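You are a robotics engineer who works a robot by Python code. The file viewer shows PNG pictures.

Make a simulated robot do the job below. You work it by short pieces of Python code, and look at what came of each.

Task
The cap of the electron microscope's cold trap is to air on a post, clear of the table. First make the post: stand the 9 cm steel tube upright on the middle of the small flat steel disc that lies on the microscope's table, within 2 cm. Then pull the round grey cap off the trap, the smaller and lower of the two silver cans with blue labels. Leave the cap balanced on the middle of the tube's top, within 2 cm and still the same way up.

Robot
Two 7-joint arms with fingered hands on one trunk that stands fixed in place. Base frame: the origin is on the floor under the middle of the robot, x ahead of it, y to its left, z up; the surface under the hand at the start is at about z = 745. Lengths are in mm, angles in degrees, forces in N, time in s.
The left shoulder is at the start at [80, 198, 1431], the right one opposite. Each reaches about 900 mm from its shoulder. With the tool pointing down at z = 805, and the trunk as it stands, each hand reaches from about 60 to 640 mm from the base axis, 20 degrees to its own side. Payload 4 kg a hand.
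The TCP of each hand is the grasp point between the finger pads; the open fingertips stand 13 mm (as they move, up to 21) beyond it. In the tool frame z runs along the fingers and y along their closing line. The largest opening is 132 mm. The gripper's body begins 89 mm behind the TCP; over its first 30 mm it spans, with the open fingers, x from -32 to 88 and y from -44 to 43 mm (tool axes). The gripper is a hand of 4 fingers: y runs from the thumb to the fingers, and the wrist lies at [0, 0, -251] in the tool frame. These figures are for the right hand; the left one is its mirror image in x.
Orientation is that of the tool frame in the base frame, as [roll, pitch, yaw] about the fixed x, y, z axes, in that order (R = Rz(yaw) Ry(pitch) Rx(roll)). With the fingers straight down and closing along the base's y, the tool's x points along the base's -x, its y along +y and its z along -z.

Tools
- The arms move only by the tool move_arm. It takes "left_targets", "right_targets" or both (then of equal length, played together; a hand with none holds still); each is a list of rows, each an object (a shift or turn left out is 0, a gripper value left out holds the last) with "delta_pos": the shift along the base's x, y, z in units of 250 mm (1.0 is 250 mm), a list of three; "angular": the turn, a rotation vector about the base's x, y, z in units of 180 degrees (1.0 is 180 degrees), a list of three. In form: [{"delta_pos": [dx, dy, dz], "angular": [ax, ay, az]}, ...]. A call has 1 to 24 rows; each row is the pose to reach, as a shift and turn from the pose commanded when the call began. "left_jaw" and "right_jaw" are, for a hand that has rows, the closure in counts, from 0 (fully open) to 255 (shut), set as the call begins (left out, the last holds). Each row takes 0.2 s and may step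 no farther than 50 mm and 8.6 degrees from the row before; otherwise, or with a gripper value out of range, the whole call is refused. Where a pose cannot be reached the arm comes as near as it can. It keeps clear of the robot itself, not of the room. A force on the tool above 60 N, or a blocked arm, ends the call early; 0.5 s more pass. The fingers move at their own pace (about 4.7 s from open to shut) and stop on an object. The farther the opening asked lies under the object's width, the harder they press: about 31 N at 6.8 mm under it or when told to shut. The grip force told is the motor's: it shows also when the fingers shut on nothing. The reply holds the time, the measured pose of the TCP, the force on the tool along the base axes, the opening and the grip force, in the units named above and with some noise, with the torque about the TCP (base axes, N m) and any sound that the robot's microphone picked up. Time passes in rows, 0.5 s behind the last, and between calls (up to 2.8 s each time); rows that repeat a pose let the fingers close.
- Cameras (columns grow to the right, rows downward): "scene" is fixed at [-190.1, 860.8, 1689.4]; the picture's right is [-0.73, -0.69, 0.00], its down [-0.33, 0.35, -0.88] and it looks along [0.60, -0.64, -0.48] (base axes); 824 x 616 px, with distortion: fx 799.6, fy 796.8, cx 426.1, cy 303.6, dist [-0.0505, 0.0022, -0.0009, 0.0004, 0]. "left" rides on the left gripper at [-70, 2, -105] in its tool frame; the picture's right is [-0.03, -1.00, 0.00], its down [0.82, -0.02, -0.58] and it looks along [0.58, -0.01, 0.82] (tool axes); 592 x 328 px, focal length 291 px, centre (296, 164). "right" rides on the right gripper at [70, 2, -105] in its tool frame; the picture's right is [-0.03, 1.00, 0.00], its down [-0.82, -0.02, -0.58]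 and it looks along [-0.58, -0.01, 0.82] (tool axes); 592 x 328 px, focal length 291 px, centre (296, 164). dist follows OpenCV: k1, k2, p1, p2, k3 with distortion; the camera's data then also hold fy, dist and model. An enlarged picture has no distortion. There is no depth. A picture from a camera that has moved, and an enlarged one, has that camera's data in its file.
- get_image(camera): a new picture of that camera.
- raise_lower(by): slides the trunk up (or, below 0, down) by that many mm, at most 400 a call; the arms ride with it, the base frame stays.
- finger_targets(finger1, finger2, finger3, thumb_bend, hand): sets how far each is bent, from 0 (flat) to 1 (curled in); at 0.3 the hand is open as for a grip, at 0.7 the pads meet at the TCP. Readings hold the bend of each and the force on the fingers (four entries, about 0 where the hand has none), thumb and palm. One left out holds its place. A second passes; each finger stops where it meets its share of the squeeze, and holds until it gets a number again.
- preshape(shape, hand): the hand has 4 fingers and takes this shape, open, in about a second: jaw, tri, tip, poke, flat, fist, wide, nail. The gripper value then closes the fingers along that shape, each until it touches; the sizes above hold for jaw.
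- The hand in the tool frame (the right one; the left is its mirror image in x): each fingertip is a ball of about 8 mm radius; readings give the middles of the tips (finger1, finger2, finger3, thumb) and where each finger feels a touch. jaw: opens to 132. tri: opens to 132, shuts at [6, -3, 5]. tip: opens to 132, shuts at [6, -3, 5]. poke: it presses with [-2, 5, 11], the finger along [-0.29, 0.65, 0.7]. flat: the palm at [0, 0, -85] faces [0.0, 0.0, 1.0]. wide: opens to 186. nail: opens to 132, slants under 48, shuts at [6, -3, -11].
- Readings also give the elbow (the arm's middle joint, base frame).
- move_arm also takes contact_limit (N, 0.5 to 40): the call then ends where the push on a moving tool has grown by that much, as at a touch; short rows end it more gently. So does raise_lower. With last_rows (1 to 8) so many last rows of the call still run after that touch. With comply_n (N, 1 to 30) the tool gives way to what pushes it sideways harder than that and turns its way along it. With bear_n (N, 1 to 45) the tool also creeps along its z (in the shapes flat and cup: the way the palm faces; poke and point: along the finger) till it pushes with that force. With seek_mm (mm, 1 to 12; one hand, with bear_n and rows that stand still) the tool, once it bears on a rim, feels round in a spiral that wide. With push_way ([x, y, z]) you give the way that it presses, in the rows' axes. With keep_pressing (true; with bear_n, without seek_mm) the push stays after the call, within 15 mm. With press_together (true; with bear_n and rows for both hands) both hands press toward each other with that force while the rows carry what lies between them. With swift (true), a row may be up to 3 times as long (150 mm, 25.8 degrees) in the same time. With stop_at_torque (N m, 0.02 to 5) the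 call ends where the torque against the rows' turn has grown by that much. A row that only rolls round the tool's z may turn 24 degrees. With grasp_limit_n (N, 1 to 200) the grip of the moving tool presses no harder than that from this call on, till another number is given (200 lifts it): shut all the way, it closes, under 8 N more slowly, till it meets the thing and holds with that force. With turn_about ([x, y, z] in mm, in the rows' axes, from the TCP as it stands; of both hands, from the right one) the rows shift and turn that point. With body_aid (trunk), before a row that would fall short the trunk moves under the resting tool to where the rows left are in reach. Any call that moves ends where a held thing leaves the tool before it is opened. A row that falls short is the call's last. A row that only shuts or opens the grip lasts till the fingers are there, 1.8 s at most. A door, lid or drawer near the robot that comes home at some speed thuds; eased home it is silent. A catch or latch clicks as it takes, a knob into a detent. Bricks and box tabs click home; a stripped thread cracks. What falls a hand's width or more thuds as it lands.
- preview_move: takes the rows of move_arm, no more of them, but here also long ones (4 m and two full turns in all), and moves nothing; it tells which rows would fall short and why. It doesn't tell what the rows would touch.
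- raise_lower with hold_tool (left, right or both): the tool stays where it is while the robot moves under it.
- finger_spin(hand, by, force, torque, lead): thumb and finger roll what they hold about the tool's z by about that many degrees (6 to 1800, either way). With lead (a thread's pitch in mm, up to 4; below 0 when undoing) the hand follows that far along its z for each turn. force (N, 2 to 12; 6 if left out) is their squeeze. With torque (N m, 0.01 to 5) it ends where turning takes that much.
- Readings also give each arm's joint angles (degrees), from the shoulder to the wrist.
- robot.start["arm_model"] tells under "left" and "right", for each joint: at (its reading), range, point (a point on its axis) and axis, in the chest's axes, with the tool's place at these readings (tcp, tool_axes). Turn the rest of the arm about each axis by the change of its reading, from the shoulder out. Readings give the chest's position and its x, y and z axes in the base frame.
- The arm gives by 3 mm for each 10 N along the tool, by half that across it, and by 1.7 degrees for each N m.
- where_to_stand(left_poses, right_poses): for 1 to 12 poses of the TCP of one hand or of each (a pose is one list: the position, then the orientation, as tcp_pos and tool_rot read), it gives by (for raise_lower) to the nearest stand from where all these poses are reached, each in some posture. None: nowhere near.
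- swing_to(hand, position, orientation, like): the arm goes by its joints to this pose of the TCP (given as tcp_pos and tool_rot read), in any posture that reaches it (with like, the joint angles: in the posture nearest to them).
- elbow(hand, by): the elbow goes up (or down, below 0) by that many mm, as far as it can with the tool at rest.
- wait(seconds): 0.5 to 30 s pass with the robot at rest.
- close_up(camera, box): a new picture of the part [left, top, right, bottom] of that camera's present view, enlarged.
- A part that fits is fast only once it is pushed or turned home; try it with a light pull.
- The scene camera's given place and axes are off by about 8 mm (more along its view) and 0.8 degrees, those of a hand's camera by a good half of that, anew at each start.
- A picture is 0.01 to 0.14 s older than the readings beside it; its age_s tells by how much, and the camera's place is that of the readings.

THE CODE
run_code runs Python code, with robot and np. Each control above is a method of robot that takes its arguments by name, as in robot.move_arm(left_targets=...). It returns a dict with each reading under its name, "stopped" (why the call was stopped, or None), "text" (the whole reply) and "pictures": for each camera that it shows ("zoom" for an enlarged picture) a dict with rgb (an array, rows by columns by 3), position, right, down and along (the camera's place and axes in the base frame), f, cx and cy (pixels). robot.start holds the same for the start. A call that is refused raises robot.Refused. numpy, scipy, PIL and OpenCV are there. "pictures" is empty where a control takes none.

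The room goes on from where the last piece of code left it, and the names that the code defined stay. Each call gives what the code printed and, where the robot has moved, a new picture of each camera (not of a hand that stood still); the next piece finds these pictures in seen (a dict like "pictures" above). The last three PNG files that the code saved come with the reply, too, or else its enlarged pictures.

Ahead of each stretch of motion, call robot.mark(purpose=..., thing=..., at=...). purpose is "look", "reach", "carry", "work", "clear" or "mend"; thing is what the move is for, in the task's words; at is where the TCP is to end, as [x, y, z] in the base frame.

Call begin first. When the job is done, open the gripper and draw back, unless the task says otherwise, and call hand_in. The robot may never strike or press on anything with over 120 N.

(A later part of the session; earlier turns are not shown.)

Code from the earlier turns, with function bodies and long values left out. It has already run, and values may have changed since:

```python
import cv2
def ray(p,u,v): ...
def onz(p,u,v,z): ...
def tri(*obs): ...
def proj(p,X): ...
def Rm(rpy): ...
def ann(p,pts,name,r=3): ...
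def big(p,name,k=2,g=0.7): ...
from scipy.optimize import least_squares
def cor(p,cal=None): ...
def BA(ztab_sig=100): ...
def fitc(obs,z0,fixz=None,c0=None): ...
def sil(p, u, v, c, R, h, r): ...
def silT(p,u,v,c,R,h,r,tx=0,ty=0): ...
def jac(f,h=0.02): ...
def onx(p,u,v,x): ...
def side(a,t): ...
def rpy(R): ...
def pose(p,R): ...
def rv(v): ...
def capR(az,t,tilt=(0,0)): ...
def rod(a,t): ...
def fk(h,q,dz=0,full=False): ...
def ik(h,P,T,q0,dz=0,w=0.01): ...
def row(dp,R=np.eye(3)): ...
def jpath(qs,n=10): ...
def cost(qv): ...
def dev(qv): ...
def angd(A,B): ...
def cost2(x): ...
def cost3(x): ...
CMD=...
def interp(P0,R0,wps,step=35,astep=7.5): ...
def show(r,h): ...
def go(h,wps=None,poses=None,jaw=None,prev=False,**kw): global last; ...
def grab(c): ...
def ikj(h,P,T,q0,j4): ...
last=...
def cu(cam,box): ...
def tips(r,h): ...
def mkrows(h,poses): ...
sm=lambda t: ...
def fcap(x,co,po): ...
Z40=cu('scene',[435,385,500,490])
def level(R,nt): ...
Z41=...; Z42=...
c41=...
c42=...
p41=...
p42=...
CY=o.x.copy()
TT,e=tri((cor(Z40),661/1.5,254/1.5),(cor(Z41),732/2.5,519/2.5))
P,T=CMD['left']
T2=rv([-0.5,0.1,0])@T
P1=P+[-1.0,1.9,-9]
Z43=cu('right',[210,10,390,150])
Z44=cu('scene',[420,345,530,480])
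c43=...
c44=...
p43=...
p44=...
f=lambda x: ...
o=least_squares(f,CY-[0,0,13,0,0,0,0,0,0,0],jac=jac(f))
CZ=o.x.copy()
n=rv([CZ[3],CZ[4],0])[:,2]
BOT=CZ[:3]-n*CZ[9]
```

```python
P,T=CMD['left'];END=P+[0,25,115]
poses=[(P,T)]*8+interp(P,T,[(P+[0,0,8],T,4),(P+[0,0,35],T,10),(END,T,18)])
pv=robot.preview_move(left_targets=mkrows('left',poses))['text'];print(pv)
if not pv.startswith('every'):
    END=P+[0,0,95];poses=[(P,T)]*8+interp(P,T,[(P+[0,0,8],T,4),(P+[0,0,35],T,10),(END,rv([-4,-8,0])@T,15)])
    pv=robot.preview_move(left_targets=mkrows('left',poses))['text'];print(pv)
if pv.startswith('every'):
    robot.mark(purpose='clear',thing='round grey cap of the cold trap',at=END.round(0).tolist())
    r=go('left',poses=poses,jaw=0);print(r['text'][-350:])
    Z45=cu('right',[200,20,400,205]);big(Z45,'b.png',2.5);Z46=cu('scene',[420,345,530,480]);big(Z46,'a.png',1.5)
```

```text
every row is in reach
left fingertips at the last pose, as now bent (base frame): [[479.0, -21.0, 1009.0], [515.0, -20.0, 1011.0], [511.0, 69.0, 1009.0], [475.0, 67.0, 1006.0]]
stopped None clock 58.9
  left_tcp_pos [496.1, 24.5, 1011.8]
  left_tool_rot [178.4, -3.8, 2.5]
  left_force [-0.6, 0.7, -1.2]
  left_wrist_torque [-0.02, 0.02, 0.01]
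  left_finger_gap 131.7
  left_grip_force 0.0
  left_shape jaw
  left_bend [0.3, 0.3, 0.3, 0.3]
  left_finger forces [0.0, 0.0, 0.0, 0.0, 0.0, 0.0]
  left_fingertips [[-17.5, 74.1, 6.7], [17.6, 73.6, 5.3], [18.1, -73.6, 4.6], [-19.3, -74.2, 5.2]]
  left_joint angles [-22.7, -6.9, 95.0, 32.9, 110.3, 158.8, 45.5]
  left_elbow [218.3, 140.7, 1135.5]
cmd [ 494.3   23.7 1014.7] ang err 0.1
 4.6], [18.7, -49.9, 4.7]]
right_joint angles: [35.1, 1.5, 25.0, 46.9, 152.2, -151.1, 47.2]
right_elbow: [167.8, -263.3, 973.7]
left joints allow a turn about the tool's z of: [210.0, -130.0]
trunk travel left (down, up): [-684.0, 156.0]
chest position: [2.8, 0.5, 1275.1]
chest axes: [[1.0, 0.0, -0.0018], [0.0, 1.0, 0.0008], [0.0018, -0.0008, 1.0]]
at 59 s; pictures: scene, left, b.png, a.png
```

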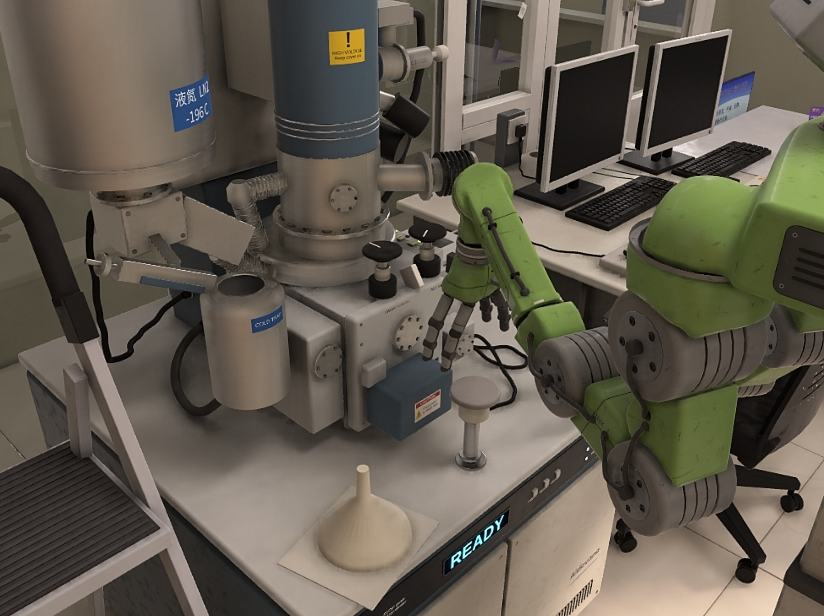

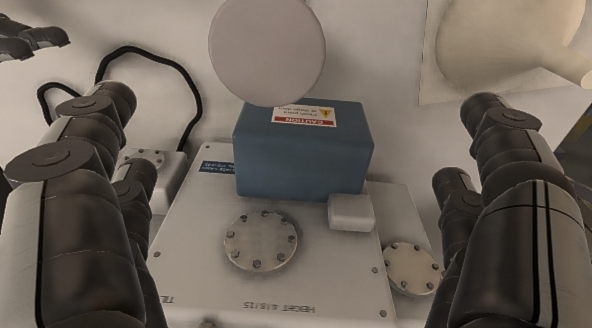

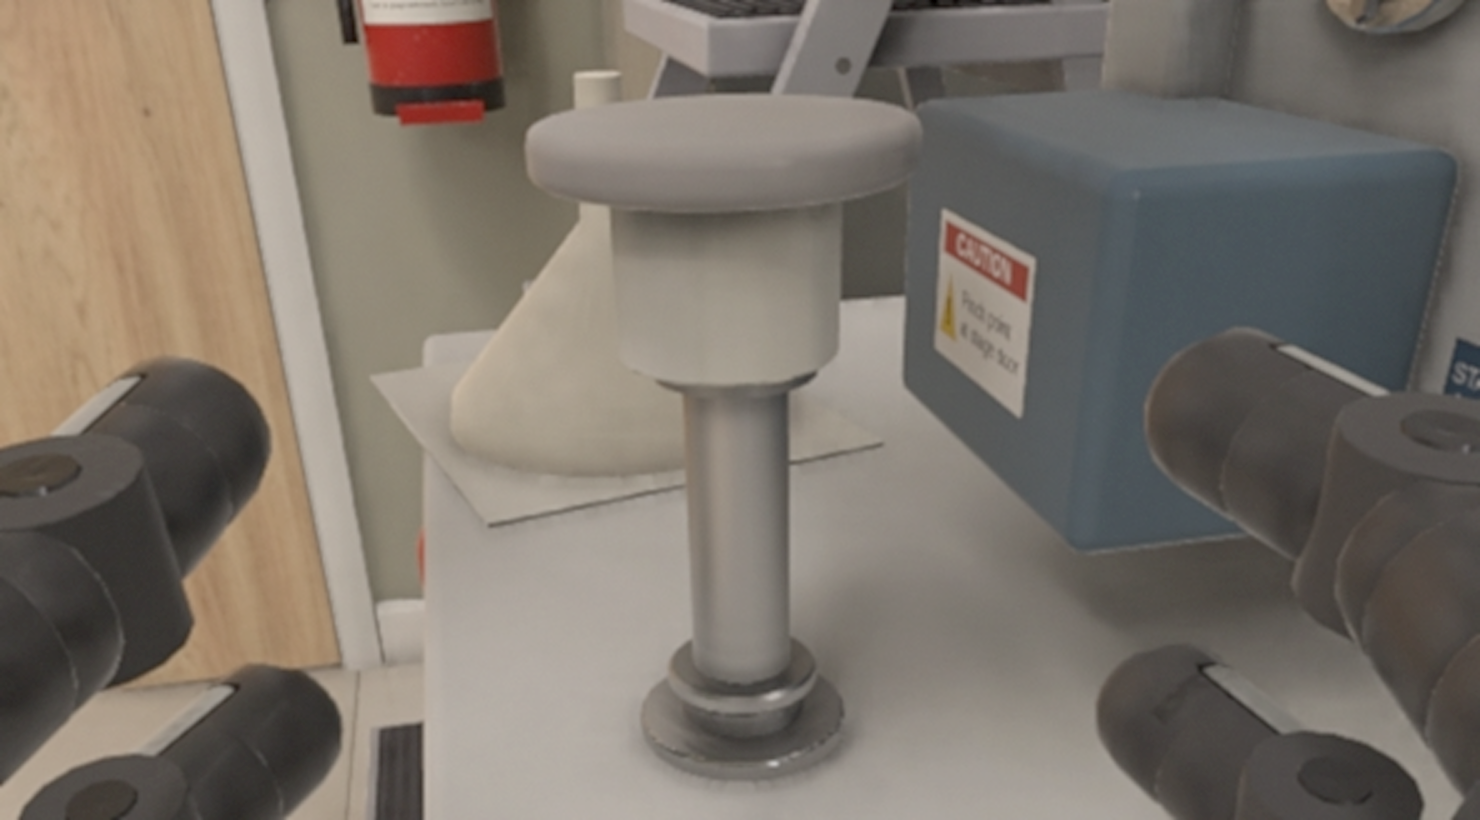

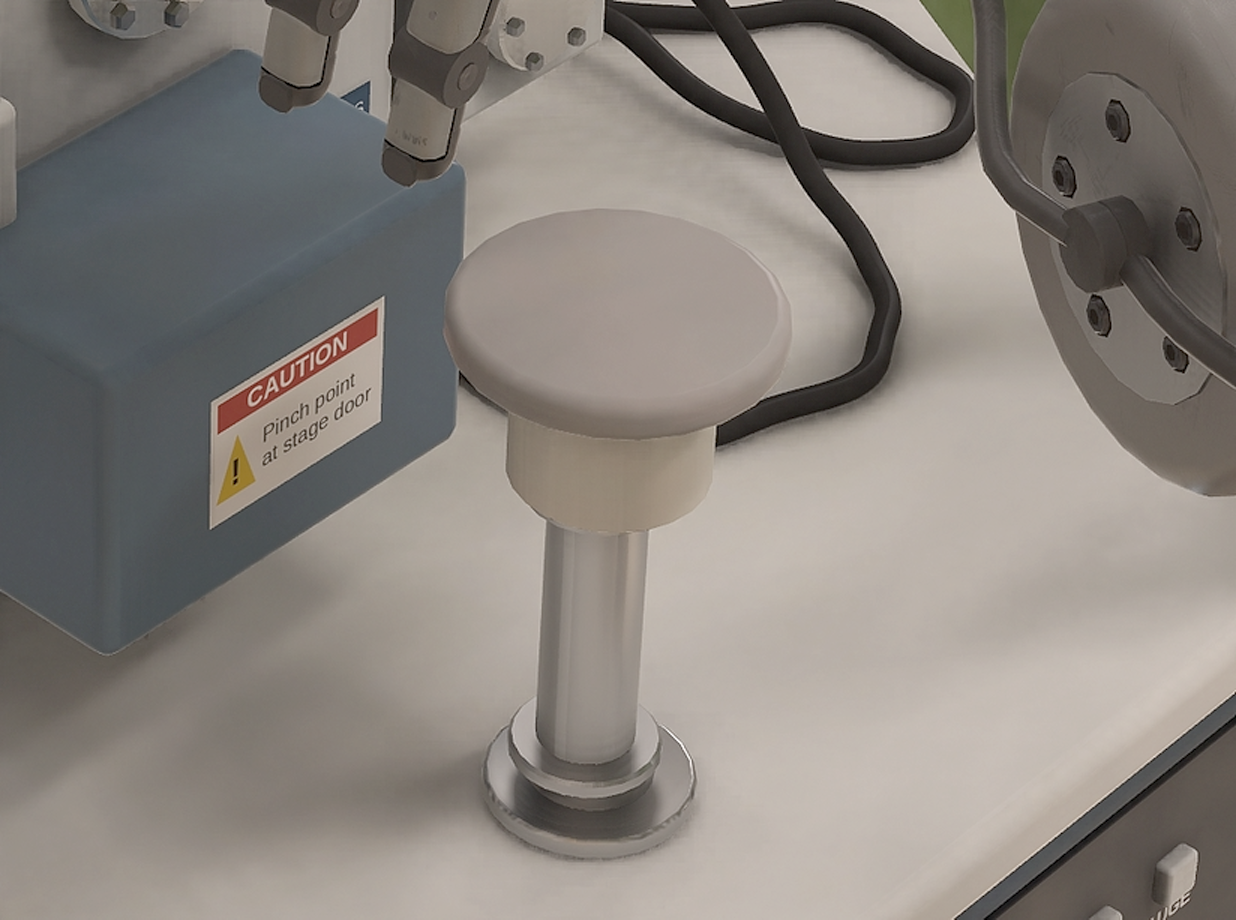

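```python
Z47=cu('scene',[420,345,530,480])
g=lambda p:cv2.cvtColor(p['rgb'],cv2.COLOR_RGB2GRAY)[135:360,310:540].astype(np.float32)
print('shift px',cv2.phaseCorrelate(g(Z46),g(Z47))[0])
db=fitc([(Z46,u/1.5,v/1.5) for u,v in [(483,783),(696,786),(590,859),(515,838),(666,838)]],744.5,744.5)[0]
print('tube-disc',TT[:2]-db[:2],'cap-tube',BOT[:2]-TT[:2])
```

```text
shift px (-0.01935586389885202, 0.5059142436330575)
tube-disc [0.8 1.3] cap-tube [-1.6 -1.1]
at 59 s; pictures: 148_zoom.png
```

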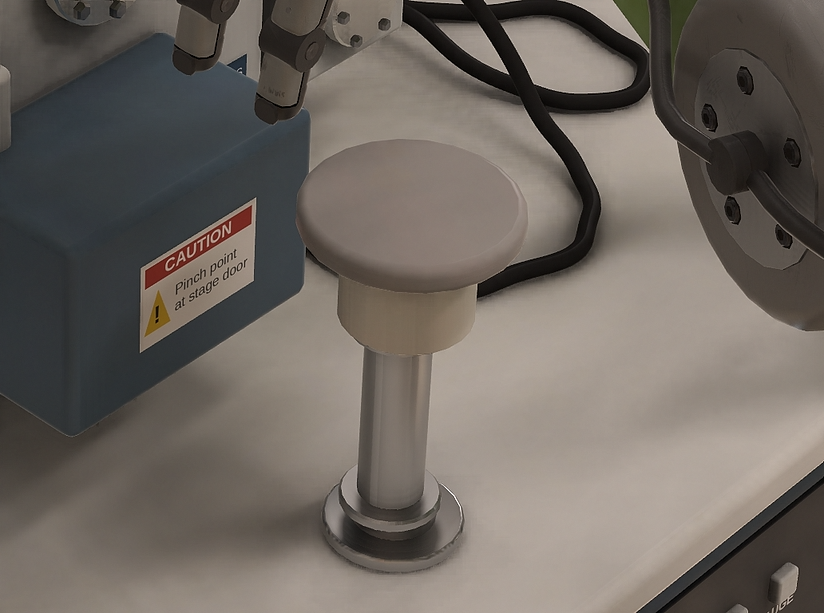

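Request:
hand_in()

```text
Handed in.
```

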